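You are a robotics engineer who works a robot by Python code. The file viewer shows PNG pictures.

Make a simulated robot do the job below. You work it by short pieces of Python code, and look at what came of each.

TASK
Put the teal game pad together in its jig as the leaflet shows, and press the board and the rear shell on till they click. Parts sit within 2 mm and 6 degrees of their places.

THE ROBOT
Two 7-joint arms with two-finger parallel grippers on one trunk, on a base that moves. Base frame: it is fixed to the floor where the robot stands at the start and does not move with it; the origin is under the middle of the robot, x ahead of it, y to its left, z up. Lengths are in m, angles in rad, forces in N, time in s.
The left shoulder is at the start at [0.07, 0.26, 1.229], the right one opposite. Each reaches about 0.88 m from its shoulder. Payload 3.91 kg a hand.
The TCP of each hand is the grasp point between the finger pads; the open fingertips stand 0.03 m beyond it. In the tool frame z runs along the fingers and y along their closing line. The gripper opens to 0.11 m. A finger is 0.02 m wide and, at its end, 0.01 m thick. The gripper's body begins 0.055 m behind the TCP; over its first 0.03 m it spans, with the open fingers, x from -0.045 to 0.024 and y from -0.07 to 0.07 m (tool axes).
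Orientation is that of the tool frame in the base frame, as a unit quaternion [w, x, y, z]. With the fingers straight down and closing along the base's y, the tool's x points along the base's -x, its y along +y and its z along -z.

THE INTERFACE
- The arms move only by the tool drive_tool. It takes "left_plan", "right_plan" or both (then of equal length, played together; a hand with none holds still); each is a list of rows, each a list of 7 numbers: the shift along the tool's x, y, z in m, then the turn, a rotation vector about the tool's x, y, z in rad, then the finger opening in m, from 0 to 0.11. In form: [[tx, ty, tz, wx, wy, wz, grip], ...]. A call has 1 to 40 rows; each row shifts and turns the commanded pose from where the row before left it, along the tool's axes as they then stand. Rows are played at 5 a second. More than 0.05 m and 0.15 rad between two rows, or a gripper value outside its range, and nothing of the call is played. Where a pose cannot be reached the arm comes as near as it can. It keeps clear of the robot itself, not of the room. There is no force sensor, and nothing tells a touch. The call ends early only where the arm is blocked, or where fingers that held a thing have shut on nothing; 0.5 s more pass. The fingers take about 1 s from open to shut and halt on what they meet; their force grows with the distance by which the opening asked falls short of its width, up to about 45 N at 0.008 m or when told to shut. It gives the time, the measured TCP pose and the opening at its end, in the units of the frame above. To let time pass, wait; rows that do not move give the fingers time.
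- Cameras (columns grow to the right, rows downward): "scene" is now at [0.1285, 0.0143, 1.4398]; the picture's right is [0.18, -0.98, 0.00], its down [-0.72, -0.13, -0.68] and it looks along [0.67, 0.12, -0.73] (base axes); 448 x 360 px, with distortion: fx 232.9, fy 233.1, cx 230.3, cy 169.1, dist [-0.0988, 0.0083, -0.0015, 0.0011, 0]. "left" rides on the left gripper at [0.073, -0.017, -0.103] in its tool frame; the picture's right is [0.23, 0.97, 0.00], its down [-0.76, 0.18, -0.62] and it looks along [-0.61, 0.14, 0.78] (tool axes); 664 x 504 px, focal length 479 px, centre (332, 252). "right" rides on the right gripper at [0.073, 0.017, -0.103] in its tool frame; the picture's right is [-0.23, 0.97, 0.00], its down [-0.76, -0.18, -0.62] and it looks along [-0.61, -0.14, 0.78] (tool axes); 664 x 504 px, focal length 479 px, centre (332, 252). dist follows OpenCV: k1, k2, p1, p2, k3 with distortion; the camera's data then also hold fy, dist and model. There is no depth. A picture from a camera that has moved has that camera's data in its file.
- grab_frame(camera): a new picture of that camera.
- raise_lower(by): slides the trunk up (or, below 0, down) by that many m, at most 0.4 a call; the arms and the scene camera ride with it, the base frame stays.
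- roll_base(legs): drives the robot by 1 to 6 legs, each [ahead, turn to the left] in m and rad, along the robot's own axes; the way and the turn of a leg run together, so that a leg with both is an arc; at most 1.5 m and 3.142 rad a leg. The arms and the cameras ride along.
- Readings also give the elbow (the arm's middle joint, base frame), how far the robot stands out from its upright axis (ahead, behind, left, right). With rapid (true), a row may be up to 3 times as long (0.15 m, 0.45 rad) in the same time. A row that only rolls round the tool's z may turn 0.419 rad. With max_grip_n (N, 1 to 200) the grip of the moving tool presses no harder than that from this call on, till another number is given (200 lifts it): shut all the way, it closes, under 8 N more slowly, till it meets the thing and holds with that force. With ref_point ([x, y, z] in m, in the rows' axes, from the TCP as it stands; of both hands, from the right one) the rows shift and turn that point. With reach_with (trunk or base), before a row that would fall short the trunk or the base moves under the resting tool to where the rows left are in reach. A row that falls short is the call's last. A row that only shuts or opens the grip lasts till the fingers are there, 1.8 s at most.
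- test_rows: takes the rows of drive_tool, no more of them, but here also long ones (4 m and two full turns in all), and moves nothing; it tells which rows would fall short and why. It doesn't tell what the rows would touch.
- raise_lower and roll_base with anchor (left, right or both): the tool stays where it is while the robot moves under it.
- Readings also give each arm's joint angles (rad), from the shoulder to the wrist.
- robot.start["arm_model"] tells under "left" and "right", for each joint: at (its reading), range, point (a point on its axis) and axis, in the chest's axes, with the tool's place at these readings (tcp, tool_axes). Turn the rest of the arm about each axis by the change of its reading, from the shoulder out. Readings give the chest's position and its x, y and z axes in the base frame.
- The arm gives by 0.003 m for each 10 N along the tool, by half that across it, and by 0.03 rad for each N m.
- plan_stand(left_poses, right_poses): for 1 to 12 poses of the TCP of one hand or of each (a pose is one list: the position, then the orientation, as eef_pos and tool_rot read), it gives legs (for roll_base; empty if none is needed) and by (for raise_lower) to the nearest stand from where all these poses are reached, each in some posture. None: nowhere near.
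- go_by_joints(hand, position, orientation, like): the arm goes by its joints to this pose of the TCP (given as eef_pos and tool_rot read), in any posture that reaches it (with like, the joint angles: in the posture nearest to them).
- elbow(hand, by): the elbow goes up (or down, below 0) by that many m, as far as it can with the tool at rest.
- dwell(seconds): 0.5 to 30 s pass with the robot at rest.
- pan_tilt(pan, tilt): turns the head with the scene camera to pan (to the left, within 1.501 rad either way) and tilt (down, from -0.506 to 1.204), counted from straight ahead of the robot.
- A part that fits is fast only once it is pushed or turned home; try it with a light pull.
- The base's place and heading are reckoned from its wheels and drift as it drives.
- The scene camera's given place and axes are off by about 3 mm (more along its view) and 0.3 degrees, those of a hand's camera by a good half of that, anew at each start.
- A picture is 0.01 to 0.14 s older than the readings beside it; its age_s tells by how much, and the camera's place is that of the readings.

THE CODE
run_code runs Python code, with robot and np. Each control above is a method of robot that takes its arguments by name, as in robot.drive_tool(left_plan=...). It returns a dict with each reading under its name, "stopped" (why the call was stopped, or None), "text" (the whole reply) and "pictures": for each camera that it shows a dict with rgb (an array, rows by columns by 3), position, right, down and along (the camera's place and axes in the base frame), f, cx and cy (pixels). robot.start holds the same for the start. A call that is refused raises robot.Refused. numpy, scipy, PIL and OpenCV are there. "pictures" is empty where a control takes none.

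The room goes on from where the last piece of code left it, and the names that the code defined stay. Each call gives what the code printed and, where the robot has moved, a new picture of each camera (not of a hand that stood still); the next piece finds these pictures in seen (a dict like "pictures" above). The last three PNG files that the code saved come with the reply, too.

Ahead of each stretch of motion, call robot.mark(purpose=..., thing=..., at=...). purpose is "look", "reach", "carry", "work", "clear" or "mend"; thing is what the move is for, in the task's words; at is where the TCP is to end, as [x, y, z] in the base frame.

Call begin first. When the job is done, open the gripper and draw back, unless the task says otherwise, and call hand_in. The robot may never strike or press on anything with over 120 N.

Request:
begin()

```text
The code runs in /workdir/runs/start0.
t: 0.0
left_eef_pos: [0.5554, 0.304, 1.1988]
left_tool_rot: [0.0, 0.0, 1.0, 0.001]
left_gripper_width: 0.1101
left_joint angles: [2.32, 0.49, -2.159, 1.484, -1.459, 0.656, 2.403]
left_elbow: [0.3358, 0.416, 1.4523]
right_eef_pos: [0.3562, -0.1529, 1.2075]
right_tool_rot: [0.001, 0.0, 1.0, 0.001]
right_gripper_width: 0.1099
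right_joint angles: [2.375, 0.464, -1.635, 2.281, -1.283, 0.731, -2.808]
right_elbow: [0.3155, -0.4021, 1.4822]
trunk travel left (down, up): [-0.739, 0.201]
robot x, y, heading: [0.0002, 0.0016, 0.005]
stands out: [0.609, 0.284, 0.499, 0.465]
chest position: [0.0009, -0.0, 1.23]
chest axes: [[1.0, 0.0, -0.0002], [0.0, 1.0, 0.0], [0.0002, 0.0, 1.0]]
head pan, tilt: [0.18, 0.822]
at 0 s; pictures: scene, right, left
```

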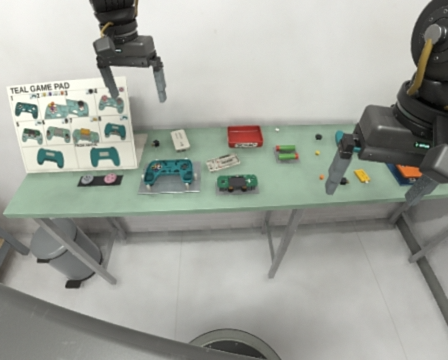

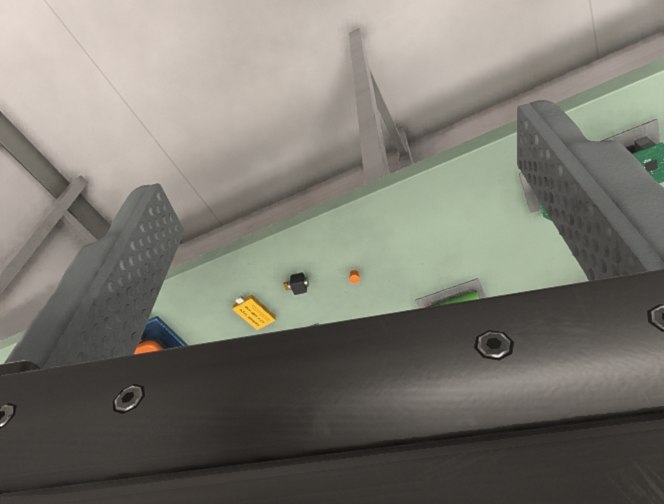

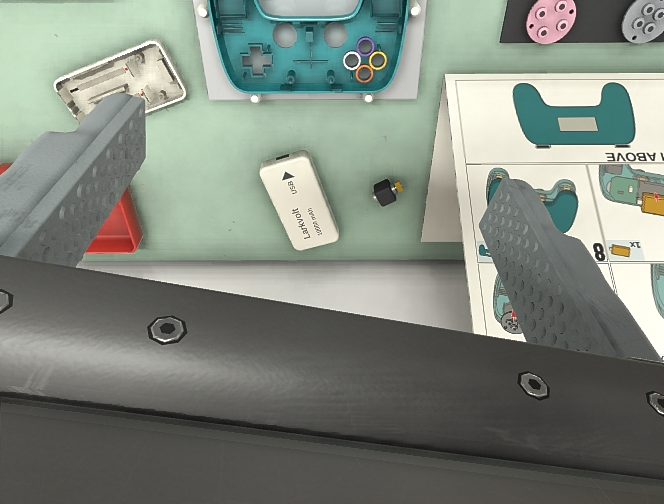

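```python
from PIL import Image
import cv2, json
print(robot.start.keys())
for k,v in robot.start.items():
    if k not in('pictures','text'): print(k, v)
P=robot.start['pictures']
for c in P:
    print(c,{k:v for k,v in P[c].items() if k!='rgb'})
def crop(p,x0,y0,x1,y1,s,name):
    im=Image.fromarray(p['rgb'] if isinstance(p,dict) else p).crop((x0,y0,x1,y1)); im=im.resize((int(im.width*s),int(im.height*s)),Image.LANCZOS); im.save(name)
crop(P['scene'],0,70,150,190,7,'a.png')
crop(P['scene'],130,110,448,210,4,'b.png')
```

```text
dict_keys(['stopped', 'text', 't', 'left_eef_pos', 'left_tool_rot', 'left_gripper_width', 'left_joint angles', 'left_elbow', 'right_eef_pos', 'right_tool_rot', 'right_gripper_width', 'right_joint angles', 'right_elbow', 'trunk travel left (down, up)', 'robot x, y, heading', 'stands out', 'chest position', 'chest axes', 'head pan, tilt', 'pictures', 'arm_model'])
stopped None
t 0.0
left_eef_pos [0.5554, 0.304, 1.1988]
left_tool_rot [0.0, 0.0, 1.0, 0.001]
left_gripper_width 0.1101
left_joint angles [2.32, 0.49, -2.159, 1.484, -1.459, 0.656, 2.403]
left_elbow [0.3358, 0.416, 1.4523]
right_eef_pos [0.3562, -0.1529, 1.2075]
right_tool_rot [0.001, 0.0, 1.0, 0.001]
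right_gripper_width 0.1099
right_joint angles [2.375, 0.464, -1.635, 2.281, -1.283, 0.731, -2.808]
right_elbow [0.3155, -0.4021, 1.4822]
trunk travel left (down, up) [-0.739, 0.201]
robot x, y, heading [0.0002, 0.0016, 0.005]
stands out [0.609, 0.284, 0.499, 0.465]
chest position [0.0009, -0.0, 1.23]
chest axes [[1.0, 0.0, -0.0002], [0.0, 1.0, 0.0], [0.0002, 0.0, 1.0]]
head pan, tilt [0.18, 0.822]
arm_model {'left': {'at': [2.31919, 0.49026, -2.1595, 1.48353, -1.45997, 0.65642, 2.40367], 'range': [[-1.15192, 2.96706], [-0.40143, 2.56563], [-2.56563, 2.56563], [0.03491, 2.51327], [-1.46608, 1.46608], [-2.00713, 2.00713], [-3.00197, 3.00197]], 'point': [[0.0698, 0.1877, 0.0001], [0.0698, 0.2601, 0.0001], [0.1432, 0.3135, 0.0683], [0.335, 0.4155, 0.223], [0.5199, 0.2719, 0.2216], [0.555, 0.3038, 0.1602], [0.555, 0.3038, 0.1052]], 'axis': [[0.0, -1.0, 0.0], [-0.6806, 0.0, 0.7327], [-0.6464, -0.4708, -0.6005], [0.3745, 0.4899, -0.7872], [-0.5859, -0.533, -0.6104], [-0.6728, 0.7398, -0.0001], [-0.0003, 0.0, 1.0]], 'slides': [False, False, False, False, False, False, False], 'tcp': [0.555, 0.3038, -0.0298], 'tool_axes': [[-1.0, 0.0, -0.0003], [0.0, 1.0, 0.0], [0.0003, 0.0, -1.0]]}, 'right': {'at': [2.37522, 0.46478, -1.63468, 2.28184, -1.28264, 0.73112, -2.80754], 'range': [[-1.15192, 2.96706], [-0.40143, 2.56563], [-2.56563, 2.56563], [0.03491, 2.51327], [-1.46608, 1.46608], [-2.00713, 2.00713], [-3.00197, 3.00197]], 'point': [[0.0698, -0.1878, 0.0001], [0.0698, -0.2602, 0.0001], [0.1402, -0.3111, 0.0732], [0.3154, -0.4021, 0.2524], [0.3059, -0.1699, 0.2245], [0.3549, -0.1528, 0.1669], [0.355, -0.1526, 0.1119]], 'axis': [[0.0, -1.0, 0.0], [0.7205, 0.0, -0.6935], [0.6199, -0.4482, 0.6441], [-0.6992, 0.0571, 0.7127], [0.7021, 0.2427, 0.6694], [-0.3279, 0.9447, 0.0014], [0.0017,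 0.0021, -1.0]], 'slides': [False, False, False, False, False, False, False], 'tcp': [0.3553, -0.1524, -0.0231], 'tool_axes': [[-1.0, 0.0, -0.0017], [0.0, 1.0, 0.0021], [0.0017, 0.0021, -1.0]]}}
scene {'position': array([0.1285, 0.0143, 1.4398]), 'right': array([ 0.179 , -0.9838,  0.    ]), 'down': array([-0.7208, -0.1312, -0.6806]), 'along': array([ 0.6696,  0.1218, -0.7327]), 'f': 232.9, 'cx': 230.3, 'cy': 169.1, 'fy': 233.1, 'dist': array([-0.0988,  0.0083, -0.0015,  0.0011,  0.    ]), 'model': 'radial', 'age_s': 0.093}
right {'position': array([ 0.2835, -0.1358,  1.3101]), 'right': array([0.2276, 0.9737, 0.0019]), 'down': array([ 0.7609, -0.1791,  0.6236]), 'along': array([ 0.6076, -0.1406, -0.7817]), 'f': 479.3, 'cx': 332.0, 'cy': 252.0, 'age_s': 0.097}
left {'position': array([0.4822, 0.2864, 1.3008]), 'right': array([-2.258e-01,  9.741e-01, -4.000e-04]), 'down': array([0.7619, 0.1769, 0.623 ]), 'along': array([ 0.607 ,  0.1404, -0.7822]), 'f': 479.3, 'cx': 332.0, 'cy': 252.0, 'age_s': 0.079}
at 0 s; pictures: a.png, b.png
```

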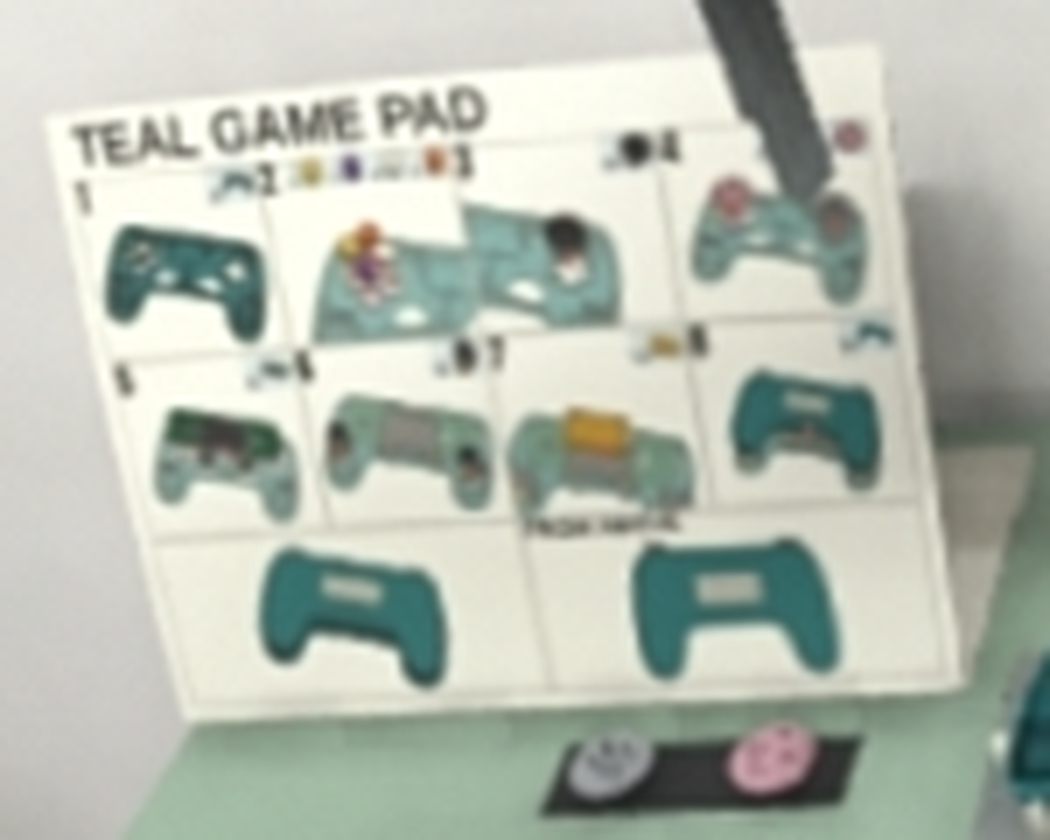

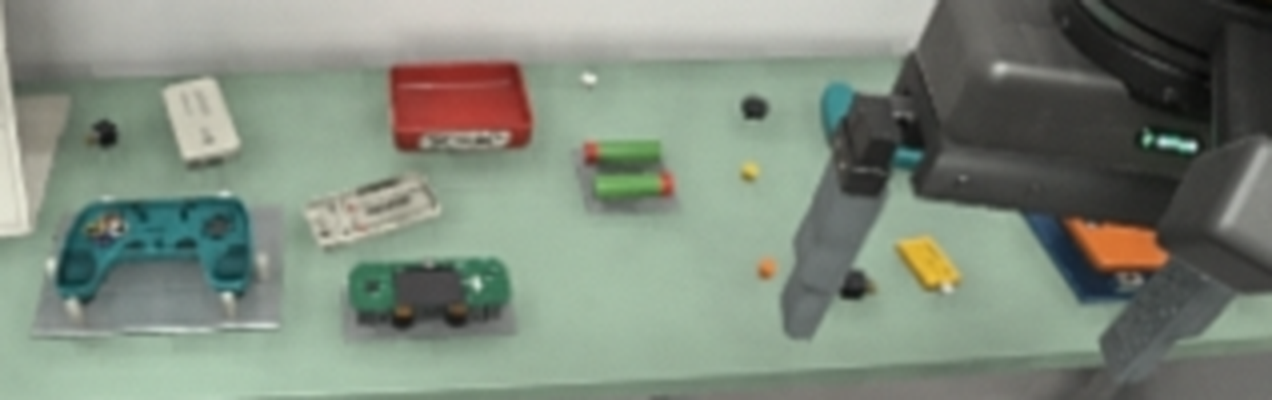

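```python
def cropr(p,x0,y0,x1,y1,s,name,rot=True):
    im=Image.fromarray(p['rgb'] if isinstance(p,dict) else p).crop((x0,y0,x1,y1)); im=im.resize((int(im.width*s),int(im.height*s)),Image.LANCZOS)
    if rot: im=im.rotate(180)
    im.save(name)
cropr(P['left'],180,0,440,120,5,'a.png')
cropr(P['left'],420,0,664,360,3,'b.png')
cropr(P['right'],100,180,664,380,2.4,'c.png')
```

```text
at 0 s; pictures: a.png, b.png, c.png
```

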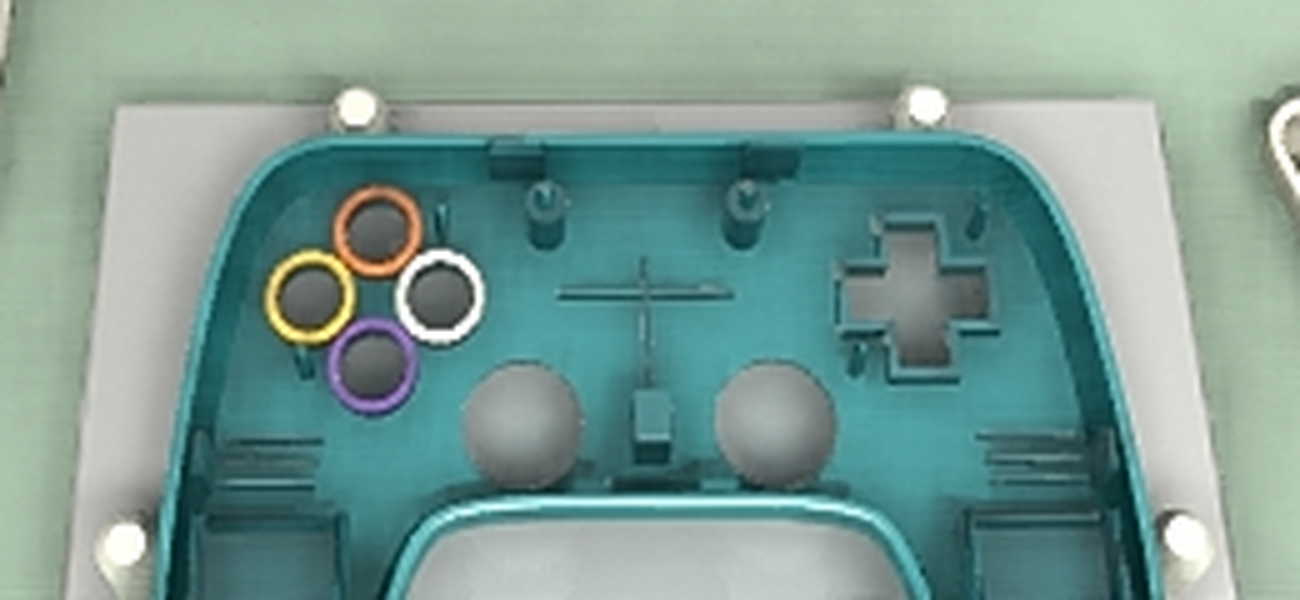

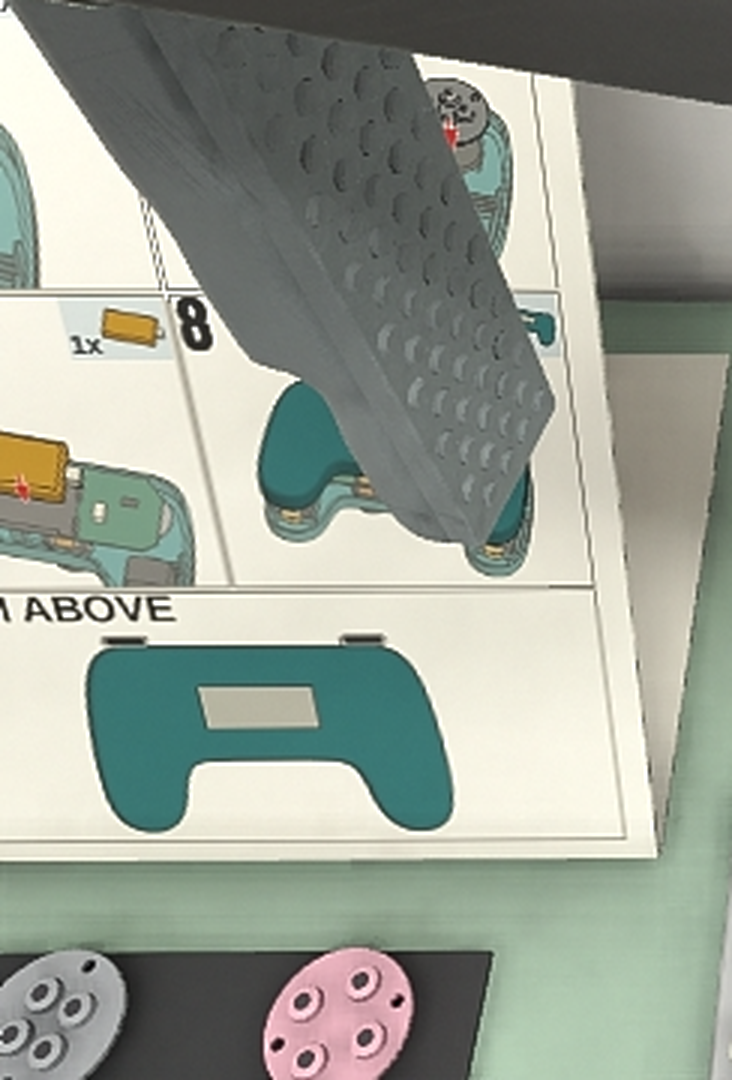

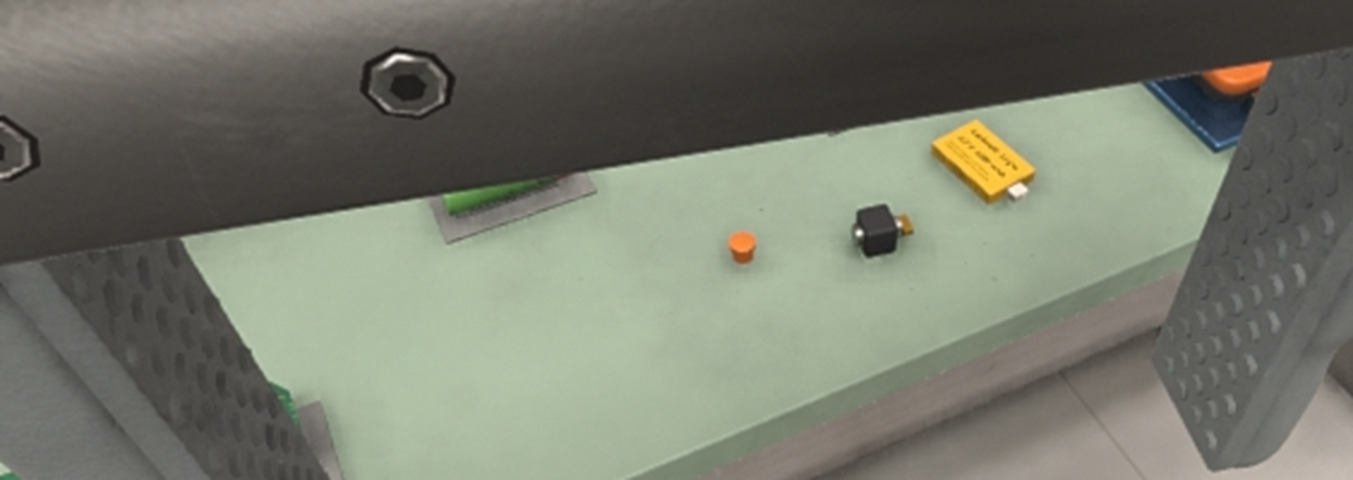

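```python
from scipy.spatial.transform import Rotation as Rot, Slerp
def ray(p,u,v):
    f=p['f']; fy=p.get('fy',f)
    if 'dist' in p and p['dist'] is not None:
        K=np.array([[f,0,p['cx']],[0,fy,p['cy']],[0,0,1.]])
        x,y=cv2.undistortPointsIter(np.array([[[u,v]]],float),K,np.array(p['dist']),None,None,(3,50,1e-9))[0,0]
    else: x,y=(u-p['cx'])/f,(v-p['cy'])/fy
    d=np.array(p['along'])+x*np.array(p['right'])+y*np.array(p['down'])
    return np.array(p['position'],float),d/np.linalg.norm(d)
def onz(p,u,v,z):
    o,d=ray(p,u,v); return o+d*(z-o[2])/d[2]
def tri(*obs):
    A=np.zeros((3,3));b=np.zeros(3);R=[]
    for p,u,v in obs:
        o,d=ray(p,u,v);M=np.eye(3)-np.outer(d,d);A+=M;b+=M@o;R.append((o,M))
    X=np.linalg.solve(A,b)
    return X,[round(float(np.linalg.norm(M@(X-o))),4) for o,M in R]
def proj(p,X):
    X=np.asarray(X,float); d=X-np.array(p['position'])
    z=d@np.array(p['along']); x=d@np.array(p['right'])/z; y=d@np.array(p['down'])/z
    if 'dist' in p and p['dist'] is not None:
        k1,k2,p1,p2,k3=p['dist']; r2=x*x+y*y; k=1+k1*r2+k2*r2*r2+k3*r2**3
        x,y=x*k+2*p1*x*y+p2*(r2+2*x*x), y*k+p1*(r2+2*y*y)+2*p2*x*y
    return np.stack([p['f']*x+p['cx'],p.get('fy',p['f'])*y+p['cy']],-1)
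np.set_printoptions(precision=4,suppress=True,linewidth=150)
S0,L0,R0=P['scene'],P['left'],P['right']
print('orange',tri((S0,321.5,177),(R0,354,277)))
print('motorR',tri((S0,343.5,181),(R0,298,283)))
print('batt',tri((S0,362,175.5),(R0,254,313)))
print('motorL',tri((S0,155.8,143),(L0,385,191)))
print('pink',tri((S0,110,178.5),(L0,551,20)))
print('leaf BR',tri((S0,137.5,168),(L0,444,74)))
print('jig FR',tri((S0,200.5,161.5),(L0,209,100)))
```

```text
orange (array([ 0.6929, -0.2014,  0.8436]), [0.0001, 0.0001])
motorR (array([ 0.6815, -0.2731,  0.8498]), [0.0002, 0.0002])
batt (array([ 0.7416, -0.3568,  0.8276]), [0.0001, 0.0001])
motorL (array([0.7127, 0.3957, 0.8887]), [0.002, 0.002])
pink (array([0.5338, 0.4863, 0.8741]), [0.0033, 0.0033])
leaf BR (array([0.5946, 0.4156, 0.875 ]), [0.0027, 0.0027])
jig FR (array([0.6662, 0.2151, 0.8717]), [0.0018, 0.0018])
at 0 s; pictures: none, as the robot has not moved
```

```python
def ortho(p,xr,yr,z,res,name=None,grid=0.05,rgb=None):
    xs=np.arange(xr[1],xr[0],-res); ys=np.arange(yr[1],yr[0],-res)
    X,Y=np.meshgrid(xs,ys,indexing='ij')
    W=np.stack([X,Y,np.full_like(X,z)],-1)
    uv=proj(p,W).astype(np.float32)
    im=cv2.remap(p['rgb'] if rgb is None else rgb,uv[...,0],uv[...,1],cv2.INTER_CUBIC)
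    raw=im.copy()
    if grid:
        for x in np.arange(np.ceil(xr[0]/grid)*grid,xr[1],grid):
            r=int(round((xr[1]-x)/res)); 
            if 0<=r<im.shape[0]: im[r,::4]=(255,0,0); cv2.putText(im,'%.3f'%x,(2,r-2),0,0.4,(255,0,0),1)
        for y in np.arange(np.ceil(yr[0]/grid)*grid,yr[1],grid):
            c=int(round((yr[1]-y)/res)); 
            if 0<=c<im.shape[1]: im[::4,c]=(255,0,0); cv2.putText(im,'%.3f'%y,(c+2,12),0,0.4,(255,0,0),1)
    if name: Image.fromarray(im).save(name)
    return raw
ortho(S0,(0.3,1.1),(-0.8,0.85),0.86,0.00125,'a.png',0.1)
r=robot.grab_frame(camera='scene'); print(r['text'])
crop(r['pictures']['scene'],0,0,448,360,3,'b.png')
```

```text
taken
at 0 s; pictures: a.png, b.png
```

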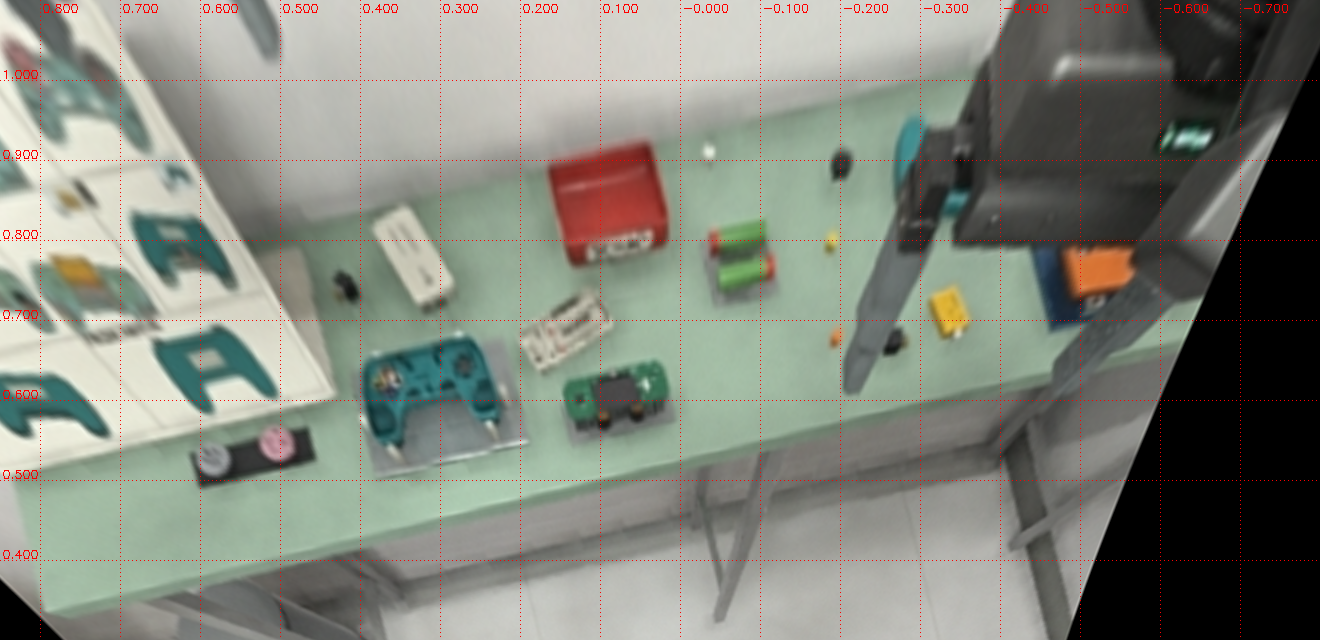

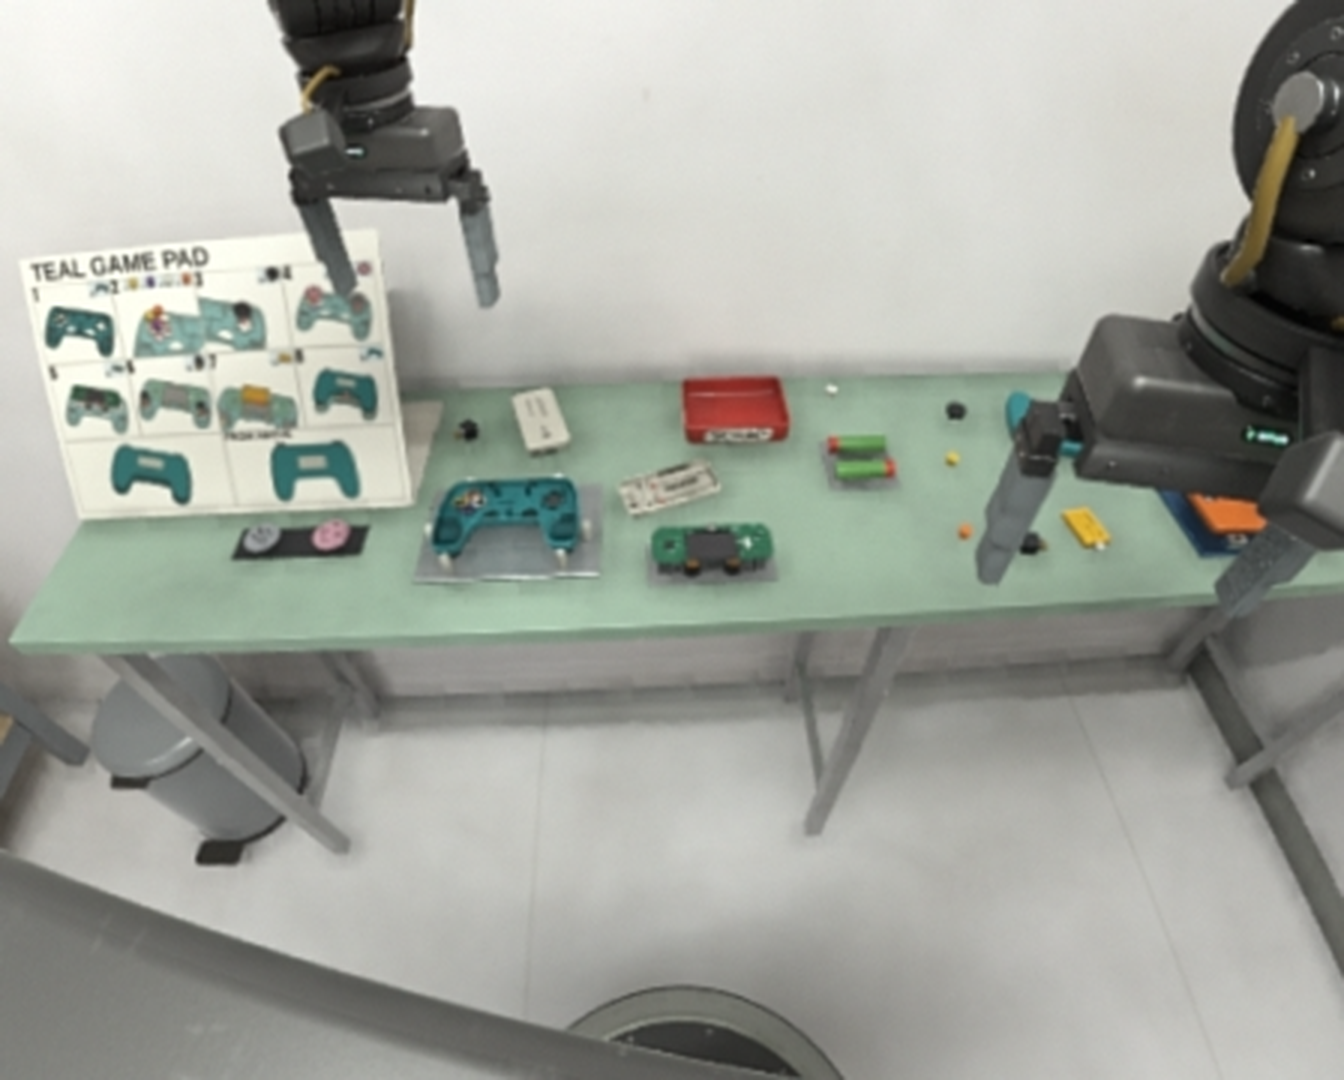

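```python
AM=robot.start['arm_model']
def q2R(q): return Rot.from_quat([q[1],q[2],q[3],q[0]]).as_matrix()
def R2q(R): x,y,z,w=Rot.from_matrix(R).as_quat(); return [float(w),float(x),float(y),float(z)]
def Rz(a): return Rot.from_rotvec([0,0,a]).as_matrix()
def Rv(v): return Rot.from_rotvec(v).as_matrix()
RD=np.diag([-1.,1,-1])
def down(yaw,pitch=0,roll=0):
    # yaw about z; pitch>0 leans the fingertips forward (toward -tool x)
    return Rz(yaw)@Rv([0,-pitch,0])@Rv([roll,0,0])@RD
def fk(h,q,allp=False):
    m=AM[h]; R=np.eye(3); t=np.zeros(3); pts=[];axs=[]
    for i in range(7):
        a=np.array(m['axis'][i]);a=a/np.linalg.norm(a); p=np.array(m['point'][i])
        pts.append(R@p+t); axs.append(R@a)
        Ri=cv2.Rodrigues(a*(q[i]-m['at'][i]))[0]
        t=t+R@(p-Ri@p); R=R@Ri
    pos=R@np.array(m['tcp'])+t; Ro=R@np.array(m['tool_axes']).T
    return (pos,Ro,np.array(pts),np.array(axs)) if allp else (pos,Ro)
def ik(h,pos,R,q0,it=60,margin=0.05):
    rg=np.array(AM[h]['range']); lo=rg[:,0]+margin; hi=rg[:,1]-margin
    q=np.clip(np.array(q0,float),lo,hi)
    for k in range(it):
        p,Ro,pts,axs=fk(h,q,True)
        e=np.r_[pos-p,0.3*Rot.from_matrix(R@Ro.T).as_rotvec()]
        if np.linalg.norm(e)<3e-4: break
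        J=np.r_[np.cross(axs,p-pts).T,0.3*axs.T]
        free=np.ones(7,bool)
        for _ in range(3):
            Jf=J*free; dq=Jf.T@np.linalg.solve(Jf@Jf.T+1e-4*np.eye(6),e)
            bad=((q<=lo+1e-6)&(dq<0))|((q>=hi-1e-6)&(dq>0))
            if not bad.any(): break
            free&=~bad
        q=np.clip(q+dq*min(1,0.4/np.abs(dq).max()),lo,hi)
    return q,float(np.linalg.norm(e))
# horizontal reach with the tool straight down, for several trunk heights
for dz in (-0.33,-0.25,-0.18,-0.1):
    out=[]
    for az in (-0.7,-0.35,0,0.35,0.7,0.9):
        q=AM['right']['at']; best=0
        for rr in np.arange(0.4,0.75,0.01):
            pos=np.array([0.07+rr*np.cos(az),-0.26+rr*np.sin(az),dz])
            q,e=ik('right',pos,down(az),q,margin=0.02)
            if e<1e-3: best=rr
        out.append(round(best,2))
    print(dz,out)
TH=0.222
U=np.array([np.cos(TH),np.sin(TH),0]);V=np.array([-np.sin(TH),np.cos(TH),0])
def pose(p,R): return [float(x) for x in p]+R2q(R)
rp=[pose([0.63,0.37,0.91],down(TH+0.7)),pose([0.91,-0.035,0.9],down(TH)),pose([0.895,-0.2,0.9],down(TH)),pose([0.9,-0.35,0.9],down(TH)),pose([0.71,-0.335,0.9],down(TH)),pose([0.63,0.32,0.92],down(TH+1.57))]
lp=[pose([0.53,0.59,0.9],down(TH)),pose([0.74,0.42,0.9],down(TH)),pose([0.64,0.27,0.91],down(TH))]
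print(robot.plan_stand(left_poses=lp,right_poses=rp)['text'])
```

```text
-0.33 [0, 0, 0, 0, 0, 0]
-0.25 [0, 0, 0, 0, 0, 0]
-0.18 [0, 0, 0, 0, 0, 0]
code5:34: RuntimeWarning: divide by zero encountered in scalar divide
  q=np.clip(q+dq*min(1,0.4/np.abs(dq).max()),lo,hi)
-0.1 [0, 0, 0, 0, 0, 0]
legs: [[0.0, 0.464], [0.3354, 0.0], [0.0, -0.202]]
by: -0.2
at 0 s; pictures: scene
```

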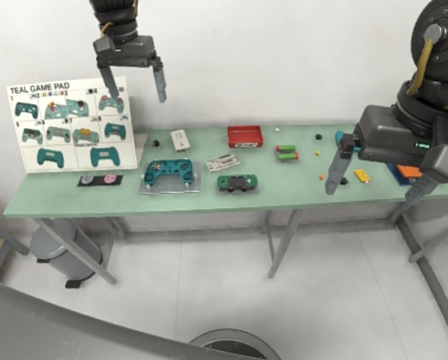

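```python
print(fk('right',AM['right']['at']))
q=np.array(AM['right']['at'])+0.1
p,R=fk('right',q); print(p,R)
print(ik('right',p,R,AM['right']['at']))
rng=np.random.default_rng(0)
def ikm(h,pos,R,n=12,margin=0.03):
    rg=np.array(AM[h]['range']); out=[]
    for i in range(n):
        q,e=ik(h,pos,R,rng.uniform(rg[:,0],rg[:,1]),margin=margin,it=40)
        out.append((e,q))
    out.sort(key=lambda x:x[0]); return out
np.seterr(all='ignore')
for rr in (0.4,0.5,0.55,0.6):
  for dz in (-0.33,-0.2,-0.1):
    for yaw in (0,np.pi):
        o=ikm('right',np.array([0.07+rr,-0.26,dz]),down(yaw),8); print(rr,dz,round(yaw,1),round(o[0][0],4),o[0][1])
```

```text
(array([ 0.3553, -0.1524, -0.0231]), array([[-1.    ,  0.    ,  0.0017],
       [ 0.    ,  1.    ,  0.0021],
       [-0.0017,  0.0021, -1.    ]]))
[ 0.3125 -0.157   0.0106] [[-0.9987 -0.0436  0.0267]
 [-0.0412  0.9954  0.0865]
 [-0.0303  0.0853 -0.9959]]
(array([ 2.4561,  0.5644, -1.5069,  2.3822, -1.2058,  0.8326, -2.7068]), 8.200004368105925e-05)
0.4 -0.33 0 0.0192 [ 1.9531 -0.3714  2.5356  1.9484  0.7326  0.0845 -2.972 ]
0.4 -0.33 3.1 0.0441 [-1.1219  2.5356  0.6444  2.0814 -0.7565  0.0218 -0.2565]
0.4 -0.2 0 0.0002 [ 2.1482  0.5799 -2.2325  2.073  -1.0682  0.2694  2.972 ]
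0.4 -0.2 3.1 0.0 [ 2.3011  0.4432 -2.5355  2.0867 -0.7641  0.3073 -0.1253]
0.4 -0.1 0 0.0001 [-0.8486  2.5356  1.0681  2.0196 -1.2655  0.4959  2.9116]
0.4 -0.1 3.1 0.0 [ 2.3411  0.5835 -2.1563  2.0244 -1.1906  0.5106 -0.22  ]
0.5 -0.33 0 0.0 [ 1.4908  0.5357 -1.6575  1.4508 -1.436  -0.0529  2.4854]
0.5 -0.33 3.1 0.0 [ 1.8959 -0.3402  2.5283  1.5868  0.7221  0.2939  0.3464]
0.5 -0.2 0 0.0 [ 2.0781  0.4339 -2.2983  1.6345 -1.0466  0.4254  2.7157]
0.5 -0.2 3.1 0.0 [ 1.9203  0.5115 -1.9786  1.5811 -1.3364  0.301  -0.5279]
0.5 -0.1 0 0.0 [ 2.317  -0.3596  2.4267  1.6015  1.0082  0.6724 -2.7021]
0.5 -0.1 3.1 0.0 [ 2.3603 -0.3172  2.5356  1.6204  0.8764  0.7093  0.3845]
0.55 -0.33 0 0.0992 [ 0.7539 -0.1034  0.2227  1.3325 -0.236  -1.9771  0.1898]
0.55 -0.33 3.1 0.0 [ 1.7023 -0.3711  2.1626  1.2544  1.0835  0.2796  0.6546]
0.55 -0.2 0 0.0 [ 1.9654 -0.3708  2.197   1.3334  1.1902  0.4656 -2.507 ]
0.55 -0.2 3.1 0.0001 [ 1.9858 -0.3595  2.246   1.3458  1.1438  0.4903  0.6107]
0.55 -0.1 0 0.0001 [ 2.1323  0.3193 -2.22    1.2486 -1.3192  0.6427  2.406 ]
0.55 -0.1 3.1 0.0 [ 2.2512 -0.2451  2.5256  1.3472  0.9652  0.7984  0.5435]
0.6 -0.33 0 0.0 [ 0.8439  0.019  -0.0921  1.1156  0.2134 -1.965  -0.1503]
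0.6 -0.33 3.1 0.0 [ 1.603   0.2323 -2.0782  0.8103 -1.2154  0.3608 -0.9354]
0.6 -0.2 0 0.0 [ 1.8097  0.2386 -2.0214  0.8347 -1.4361  0.4343  2.1436]
0.6 -0.2 3.1 0.0 [ 1.977  -0.1886  2.5075  1.0729  0.9561  0.7389  0.6419]
0.6 -0.1 0 0.0 [ 2.0149  0.1257 -2.336   0.7574 -1.4361  0.8026  2.0819]
0.6 -0.1 3.1 0.0 [ 2.0204 -0.1255  2.3524  0.7688  1.418   0.8154  1.0456]
at 0 s; pictures: none, as the robot has not moved
```

```python
def uv(X): return np.array([X@U,X@V,X[2]])
def xy(u,v,z): return u*U+v*V+np.array([0,0,z])
for z in (0.85,0.86,0.87):
    print(z,'edge',[uv(onz(S0,*a,z)) for a in [(5,213.5),(200,208),(400,198)]],'back',[uv(onz(S0,*a,z)) for a in [(160,128),(330,124.5)]],uv(onz(L0,300,261,z)))
    print('   leaf',uv(onz(S0,137.5,168,z)),uv(onz(L0,444,74,z)),uv(onz(S0,26.5,173,z)))
    print('   mat corner',uv(onz(S0,123.3,175.3,z)),uv(onz(L0,500,42.5,z)))
print('floor',[uv(onz(S0,*a,0)) for a in [(180,240),(330,232),(271,277),(114,283),(394,222),(411,261)]])
for a,v in (((126,77),0.283),((7,86),0.69)):
    o,d=ray(S0,*a); t=(v-o@V)/(d@V); print(uv(o+t*d))
for z in (0.1,0.2,0.3,0.5,0.8): print(z,onz(S0,228,329,z),onz(S0,270,346,z),onz(S0,190,343,z))
```

```text
0.85 edge [array([0.5085, 0.7018, 0.85  ]), array([0.5203, 0.0603, 0.85  ]), array([ 0.5233, -0.5843,  0.85  ])] back [array([0.9229, 0.2475, 0.85  ]), array([ 0.9192, -0.4774,  0.85  ])] [0.9068 0.1361 0.85  ]
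   leaf [0.6946 0.2899 0.85  ] [0.6807 0.2778 0.85  ] [0.6863 0.7204 0.85  ]
   mat corner [0.6619 0.3327 0.85  ] [0.6527 0.3235 0.85  ]
0.86 edge [array([0.5021, 0.6897, 0.86  ]), array([0.5137, 0.0591, 0.86  ]), array([ 0.5166, -0.5746,  0.86  ])] back [array([0.9094, 0.243 , 0.86  ]), array([ 0.9058, -0.4696,  0.86  ])] [0.8985 0.1369 0.86  ]
   leaf [0.685  0.2847 0.86  ] [0.6774 0.2755 0.86  ] [0.6769 0.7079 0.86  ]
   mat corner [0.6528 0.3268 0.86  ] [0.6501 0.3202 0.86  ]
0.87 edge [array([0.4956, 0.6775, 0.87  ]), array([0.507 , 0.0578, 0.87  ]), array([ 0.5099, -0.565 ,  0.87  ])] back [array([0.8959, 0.2386, 0.87  ]), array([ 0.8924, -0.4617,  0.87  ])] [0.8902 0.1378 0.87  ]
   leaf [0.6754 0.2796 0.87  ] [0.6742 0.2731 0.87  ] [0.6674 0.6955 0.87  ]
   mat corner [0.6438 0.3209 0.87  ] [0.6474 0.3169 0.87  ]
floor [array([0.8352, 0.2913, 0.    ]), array([ 0.8448, -0.7313,  0.    ]), array([ 0.5705, -0.2773,  0.    ]), array([0.5576, 0.6697, 0.    ]), array([ 0.886 , -1.2418,  0.    ]), array([ 0.5907, -1.2188,  0.    ])]
[0.8299 0.283  1.1211]
[0.8139 0.69   1.1317]
0.1 [0.2877 0.0554 0.1   ] [ 0.2484 -0.1564  0.1   ] [0.1915 0.224  0.1   ]
0.2 [0.2758 0.0524 0.2   ] [ 0.2394 -0.1436  0.2   ] [0.1868 0.2084 0.2   ]
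0.3 [0.2639 0.0493 0.3   ] [ 0.2305 -0.1309  0.3   ] [0.1821 0.1927 0.3   ]
0.5 [0.2401 0.0432 0.5   ] [ 0.2126 -0.1054  0.5   ] [0.1727 0.1614 0.5   ]
0.8 [0.2045 0.0339 0.8   ] [ 0.1858 -0.0672  0.8   ] [0.1586 0.1145 0.8   ]
at 0 s; pictures: none, as the robot has not moved
```

```python
pts={'yellow':(317.4,152.8),'white':(277.2,129.7),'orange':(321.6,177),'dpad':(318.5,136.8),'motorR':(343.5,181),'batt':(362,175.5),'rearL':(339,138),'motorL':(155.8,143),'board':(237.5,181.5),'pink':(110,178.5),'gray':(87,179),'wells':(156.5,166.5),'cross':(185,165)}
for k,a in pts.items(): print(k,uv(onz(S0,*a,0.88)))
print(uv(onz(L0,385,191,0.88)),uv(onz(L0,365,60,0.885)),uv(onz(L0,421,241,0.87)))
import copy
AM0=copy.deepcopy(AM)
for h in AM: AM[h]['range'][6]=[-20,20]
for dz in (-0.33,-0.27,-0.22,-0.17,-0.12):
    out=[]
    for az in (-0.9,-0.6,-0.3,0,0.35,0.7,0.9):
        q=AM['right']['at']; ok=[]
        for rr in np.arange(0.3,0.75,0.02):
            pos=np.array([0.07+rr*np.cos(az),-0.26+rr*np.sin(az),dz])
            q,e=ik('right',pos,down(az),q,margin=0.04)
            if e<1e-3: ok.append(rr)
        out.append((round(min(ok),2),round(max(ok),2)) if ok else None)
    print(dz,[tuple(map(float,o)) if o else o for o in out])
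AM=copy.deepcopy(AM0)
```

```text
yellow [ 0.7138 -0.3491  0.88  ]
white [ 0.8505 -0.2286  0.88  ]
orange [ 0.6007 -0.3289  0.88  ]
dpad [ 0.8021 -0.3806  0.88  ]
motorR [ 0.5805 -0.3959  0.88  ]
batt [ 0.6005 -0.4688  0.88  ]
rearL [ 0.7928 -0.4599  0.88  ]
motorL [0.7913 0.2345 0.88  ]
board [ 0.5942 -0.0565  0.88  ]
pink [0.6224 0.3565 0.88  ]
gray [0.6229 0.4362 0.88  ]
wells [0.6701 0.2104 0.88  ]
cross [0.673  0.1146 0.88  ]
[0.7888 0.2285 0.88  ] [0.6581 0.2015 0.885 ] [0.8601 0.2753 0.87  ]
-0.33 [(0.3, 0.64), (0.3, 0.62), (0.3, 0.62), (0.3, 0.62), (0.3, 0.62), (0.3, 0.56), (0.3, 0.5)]
-0.27 [(0.3, 0.62), (0.3, 0.62), (0.3, 0.64), (0.3, 0.64), (0.3, 0.64), (0.3, 0.58), (0.3, 0.5)]
-0.22 [(0.54, 0.62), (0.3, 0.62), (0.3, 0.62), (0.3, 0.62), (0.3, 0.64), (0.3, 0.58), (0.3, 0.5)]
-0.17 [None, (0.3, 0.62), (0.3, 0.62), (0.3, 0.62), (0.3, 0.62), (0.3, 0.58), (0.3, 0.5)]
-0.12 [None, (0.3, 0.58), (0.3, 0.6), (0.3, 0.62), (0.3, 0.62), (0.3, 0.56), (0.3, 0.5)]
at 0 s; pictures: none, as the robot has not moved
```

```python
ST={'last':robot.start}
CMD={h:[np.array(robot.start[h+'_eef_pos']),q2R(robot.start[h+'_tool_rot']),0.11] for h in('left','right')}
def meas(h): r=ST['last']; return np.array(r[h+'_eef_pos']),q2R(r[h+'_tool_rot']),r[h+'_gripper_width']
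def rlog(R): return Rot.from_matrix(R).as_rotvec()
def lerp(a,b,t): return (a[0]+(b[0]-a[0])*t, a[1]@Rv(rlog(a[1].T@b[1])*t), a[2]+(b[2]-a[2])*t)
def W(p=None,R=None,g=None,v=0.045,b=0.04): return dict(p=p,R=R,g=g,v=v,b=b)
def poses_for(start,wps,n=None,wmax=0.14):
    K=[tuple(start)]
    for w in wps:
        l=K[-1]; K.append((l[0] if w['p'] is None else np.array(w['p'],float), l[1] if w['R'] is None else w['R'], l[2] if w['g'] is None else w['g']))
    D=[K[0]];Vm=[wps[0]['v']]; t0=0
    for i,w in enumerate(wps):
        a,b=K[i],K[i+1]; L=max(np.linalg.norm(b[0]-a[0]),1e-6)
        last=i==len(wps)-1
        t1=1 if last else 1-min(0.5,w['b']/L)
        for t in np.linspace(t0,t1,40)[1:]: D.append(lerp(a,b,t));Vm.append(w['v'])
        if not last:
            c=K[i+2];L2=max(np.linalg.norm(c[0]-b[0]),1e-6); t0=min(0.5,w['b']/L2)
            A=lerp(a,b,t1);C=lerp(b,c,t0)
            for t in np.linspace(0,1,20)[1:]: D.append(lerp(lerp(A,b,t),lerp(b,C,t),t));Vm.append(w['v']*(1-t)+wps[i+1]['v']*t)
    ds=[max(np.linalg.norm(D[i+1][0]-D[i][0])/Vm[i+1],np.linalg.norm(rlog(D[i][1].T@D[i+1][1]))/wmax,abs(D[i+1][2]-D[i][2])/0.025,1e-9) for i in range(len(D)-1)]
    s=np.r_[0,np.cumsum(ds)]; T=s[-1]
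    def prof(N):
        k=np.arange(N); return np.minimum(1,np.minimum((k+1)/2.6,(N-k)/3.0))
    if n is None:
        n=1
        while prof(n).sum()<T: n+=1
    ss=np.cumsum(prof(n)); ss=ss/ss[-1]*T; out=[]
    for x in ss:
        i=min(max(np.searchsorted(s,x)-1,0),len(D)-2); out.append(lerp(D[i],D[i+1],min(1,(x-s[i])/(s[i+1]-s[i]))))
    out[-1]=K[-1]
    return out
def rows_for(start,ps):
    rows=[];l=start
    for p in ps:
        rows.append([float(x) for x in np.r_[l[1].T@(p[0]-l[0]),rlog(l[1].T@p[1]),np.clip(p[2],0,0.11)]]); l=p
    return rows
def plan(left=None,right=None):
    w={h:x for h,x in(('left',left),('right',right)) if x}
    n=max(len(poses_for(CMD[h],x)) for h,x in w.items())
    ps={h:poses_for(CMD[h],x,n) for h,x in w.items()}
    return ps,{h+'_plan':rows_for(CMD[h],ps[h]) for h in ps}
def test(left=None,right=None):
    ps,pl=plan(left,right); r=robot.test_rows(**pl); print(len(list(ps.values())[0]),'rows:',r['text'])
PICS=[]
def report(h):
    p,R,g=meas(h); print(h,'uvz',uv(p),'err mm',np.round(uv(p-CMD[h][0])*1000,2),'rot err',np.round(uv(rlog(R@CMD[h][1].T)),4),'g',g,'q',ST['last'][h+'_joint angles'])
def go(left=None,right=None,**kw):
    ps,pl=plan(left,right); r=robot.drive_tool(**pl,**kw); ST['last']=r
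    for h in ps:
        CMD[h]=list(ps[h][-1])
    if r['stopped']:
        print('STOPPED',r['stopped'],r['text'])
    print('t',r['t'],'rows',len(list(ps.values())[0]))
    for h in ps: report(h)
    return r
def dn(yaw,pitch=0,roll=0): return down(TH+yaw,pitch,roll)
BASE=xy(0.234,0.10,0); HD=TH+0.1
def toNow(p,R): return Rz(-HD)@(p-BASE),Rz(-HD)@R
Rl=dn(-0.25,0.33); camL=np.array([0.073,-0.017,-0.103])
pl_=xy(0.545,0.50,1.235)-Rl@camL; print(uv(pl_))
def fakecam(h,p,R):
    c=robot.start['pictures'][h]; R0_=q2R(robot.start[h+'_tool_rot']); p0=np.array(robot.start[h+'_eef_pos']); M=R@R0_.T
    return dict(position=p+M@(c['position']-p0),right=M@c['right'],down=M@c['down'],along=M@c['along'],f=c['f'],cx=c['cx'],cy=c['cy'])
fc=fakecam('left',pl_,Rl)
def leaf(a,b): return xy(0.67+0.155*b,0.69-0.415*a,0.87+0.255*b)
for b in (0.9,0.6,0.3): print([np.round(proj(fc,leaf(a,b))) for a in (0,0.25,0.5,0.75,1)])
lp,lR=toNow(pl_,Rl); rp,rR=toNow(xy(0.70,-0.36,1.12),dn(-np.pi/2))
print(lp,rp)
test(left=[W(lp,lR)],right=[W(rp,rR)])
```

```text
[0.6485 0.4911 1.1612]
[array([689., 321.]), array([508., 312.]), array([336., 303.]), array([172., 295.]), array([ 16., 286.])]
[array([692., 170.]), array([513., 164.]), array([342., 159.]), array([180., 154.]), array([ 25., 149.])]
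[array([696.,  21.]), array([518.,  19.]), array([349.,  17.]), array([188.,  16.]), array([34., 14.])]
[0.4514 0.3478 1.1612] [ 0.4177 -0.5042  1.12  ]
14 rows: every row is in reach
at 0 s; pictures: scene
```

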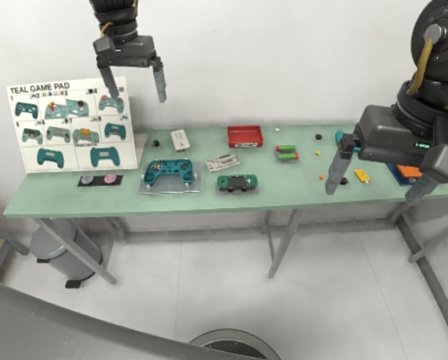

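```python
pl_=xy(0.53,0.44,1.26)-Rl@camL
fc=fakecam('left',pl_,Rl)
for b in (0.9,0.6,0.3): print([np.round(proj(fc,leaf(a,b))) for a in (0,0.25,0.5,0.75,1)])
lp,lR=toNow(pl_,Rl)
test(left=[W(lp,lR)],right=[W(rp,rR)])
robot.mark(purpose='reach',thing='buttons of the game pad',at=[float(x) for x in rp])
r=go(left=[W(lp,lR)],right=[W(rp,rR)])
print(r['text'])
```

```text
[array([761., 300.]), array([591., 292.]), array([429., 284.]), array([275., 277.]), array([127., 270.])]
[array([764., 160.]), array([596., 155.]), array([435., 150.]), array([281., 146.]), array([134., 142.])]
[array([767.,  22.]), array([600.,  20.]), array([440.,  18.]), array([288.,  17.]), array([142.,  15.])]
14 rows: every row is in reach
t 3.5 rows 14
left uvz [0.4831 0.1877 1.1856] err mm [-0.63  0.04 -0.61] rot err [-0.003   0.0006  0.0009] g 0.1101 q [2.553, 0.86, -2.049, 2.328, -1.199, 0.356, 2.688]
right uvz [ 0.296  -0.5832  1.1184] err mm [-0.52  0.65 -1.6 ] rot err [-0.0002  0.0045 -0.0019] g 0.1099 q [2.627, 1.065, -2.527, 1.901, -1.463, 0.428, -2.41]
t: 3.5
left_eef_pos: [0.4299, 0.2895, 1.1856]
left_tool_rot: [0.162, 0.171, 0.971, -0.03]
left_gripper_width: 0.1101
left_joint angles: [2.553, 0.86, -2.049, 2.328, -1.199, 0.356, 2.688]
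left_elbow: [0.2303, 0.527, 1.4435]
right_eef_pos: [0.4171, -0.5037, 1.1184]
right_tool_rot: [-0.001, 0.742, 0.67, -0.002]
right_gripper_width: 0.1099
right_joint angles: [2.627, 1.065, -2.527, 1.901, -1.463, 0.428, -2.41]
right_elbow: [0.1899, -0.5823, 1.3903]
left joints allow a turn about the tool's z of: [5.585, -0.175]
right joints allow a turn about the tool's z of: [5.411, -0.524]
trunk travel left (down, up): [-0.739, 0.201]
robot x, y, heading: [0.0002, 0.0016, 0.005]
stands out: [0.488, 0.284, 0.606, 0.665]
chest position: [0.0008, -0.0, 1.2297]
chest axes: [[1.0, 0.0, -0.0001], [0.0, 1.0, 0.0], [0.0001, 0.0, 1.0]]
head pan, tilt: [0.18, 0.822]
at 4 s; pictures: scene, right, left
```

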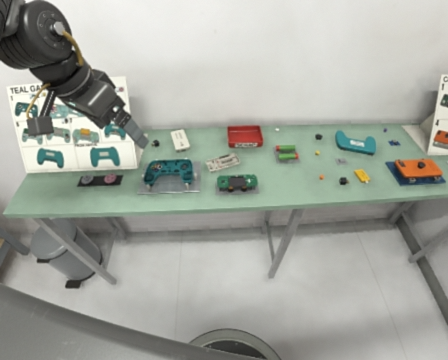

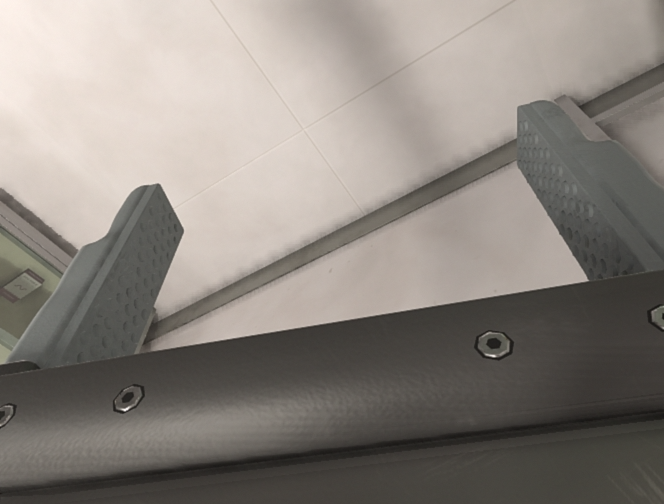

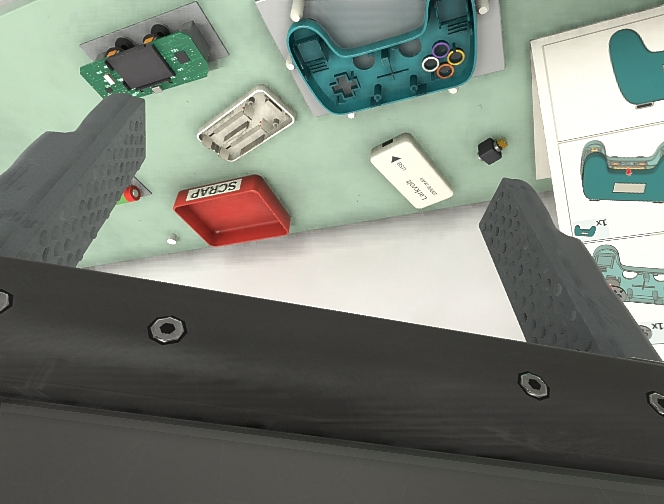

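```python
def grab(c,n=6):
    ps=[robot.grab_frame(camera=c)['pictures'][c] for _ in range(n)]
    p=dict(ps[-1]); p['rgb']=np.clip(np.mean([x['rgb'].astype(float) for x in ps],0)+0.5,0,255).astype(np.uint8)
    if c!='scene': p['tcp']=meas(c)
    p['cam']=c
    return p
S1=grab('scene',8); L1=grab('left')
print(np.abs(S1['rgb'].astype(int)-seen['scene']['rgb']).mean())
crop(S1,298,110,448,200,8,'a.png')
cropr(L1,60,0,540,270,3,'b.png')
for a in [(385,129.5),(394,143),(341,161),(355,142)]: print(uv(onz(S1,*a,0.88)))
print(uv(tri((L0,385,191),(L1,489,151))[0]),uv(tri((L0,444,74),(L1,530,40))[0]),tri((L0,444,74),(L1,530,40)))
print(uv(tri((S1,277.2,129.7),(L1,172,239))[0]))
```

```text
0.6208126653439153
[ 0.8423 -0.6816  0.88  ]
[ 0.758  -0.6755  0.88  ]
[ 0.6696 -0.4209  0.88  ]
[ 0.7676 -0.515   0.88  ]
[0.7992 0.2314 0.8634] [0.6801 0.2779 0.8529] (array([0.6022, 0.4209, 0.8529]), [0.0008, 0.0008])
[ 0.8533 -0.2298  0.8732]
at 4 s; pictures: a.png, b.png
```

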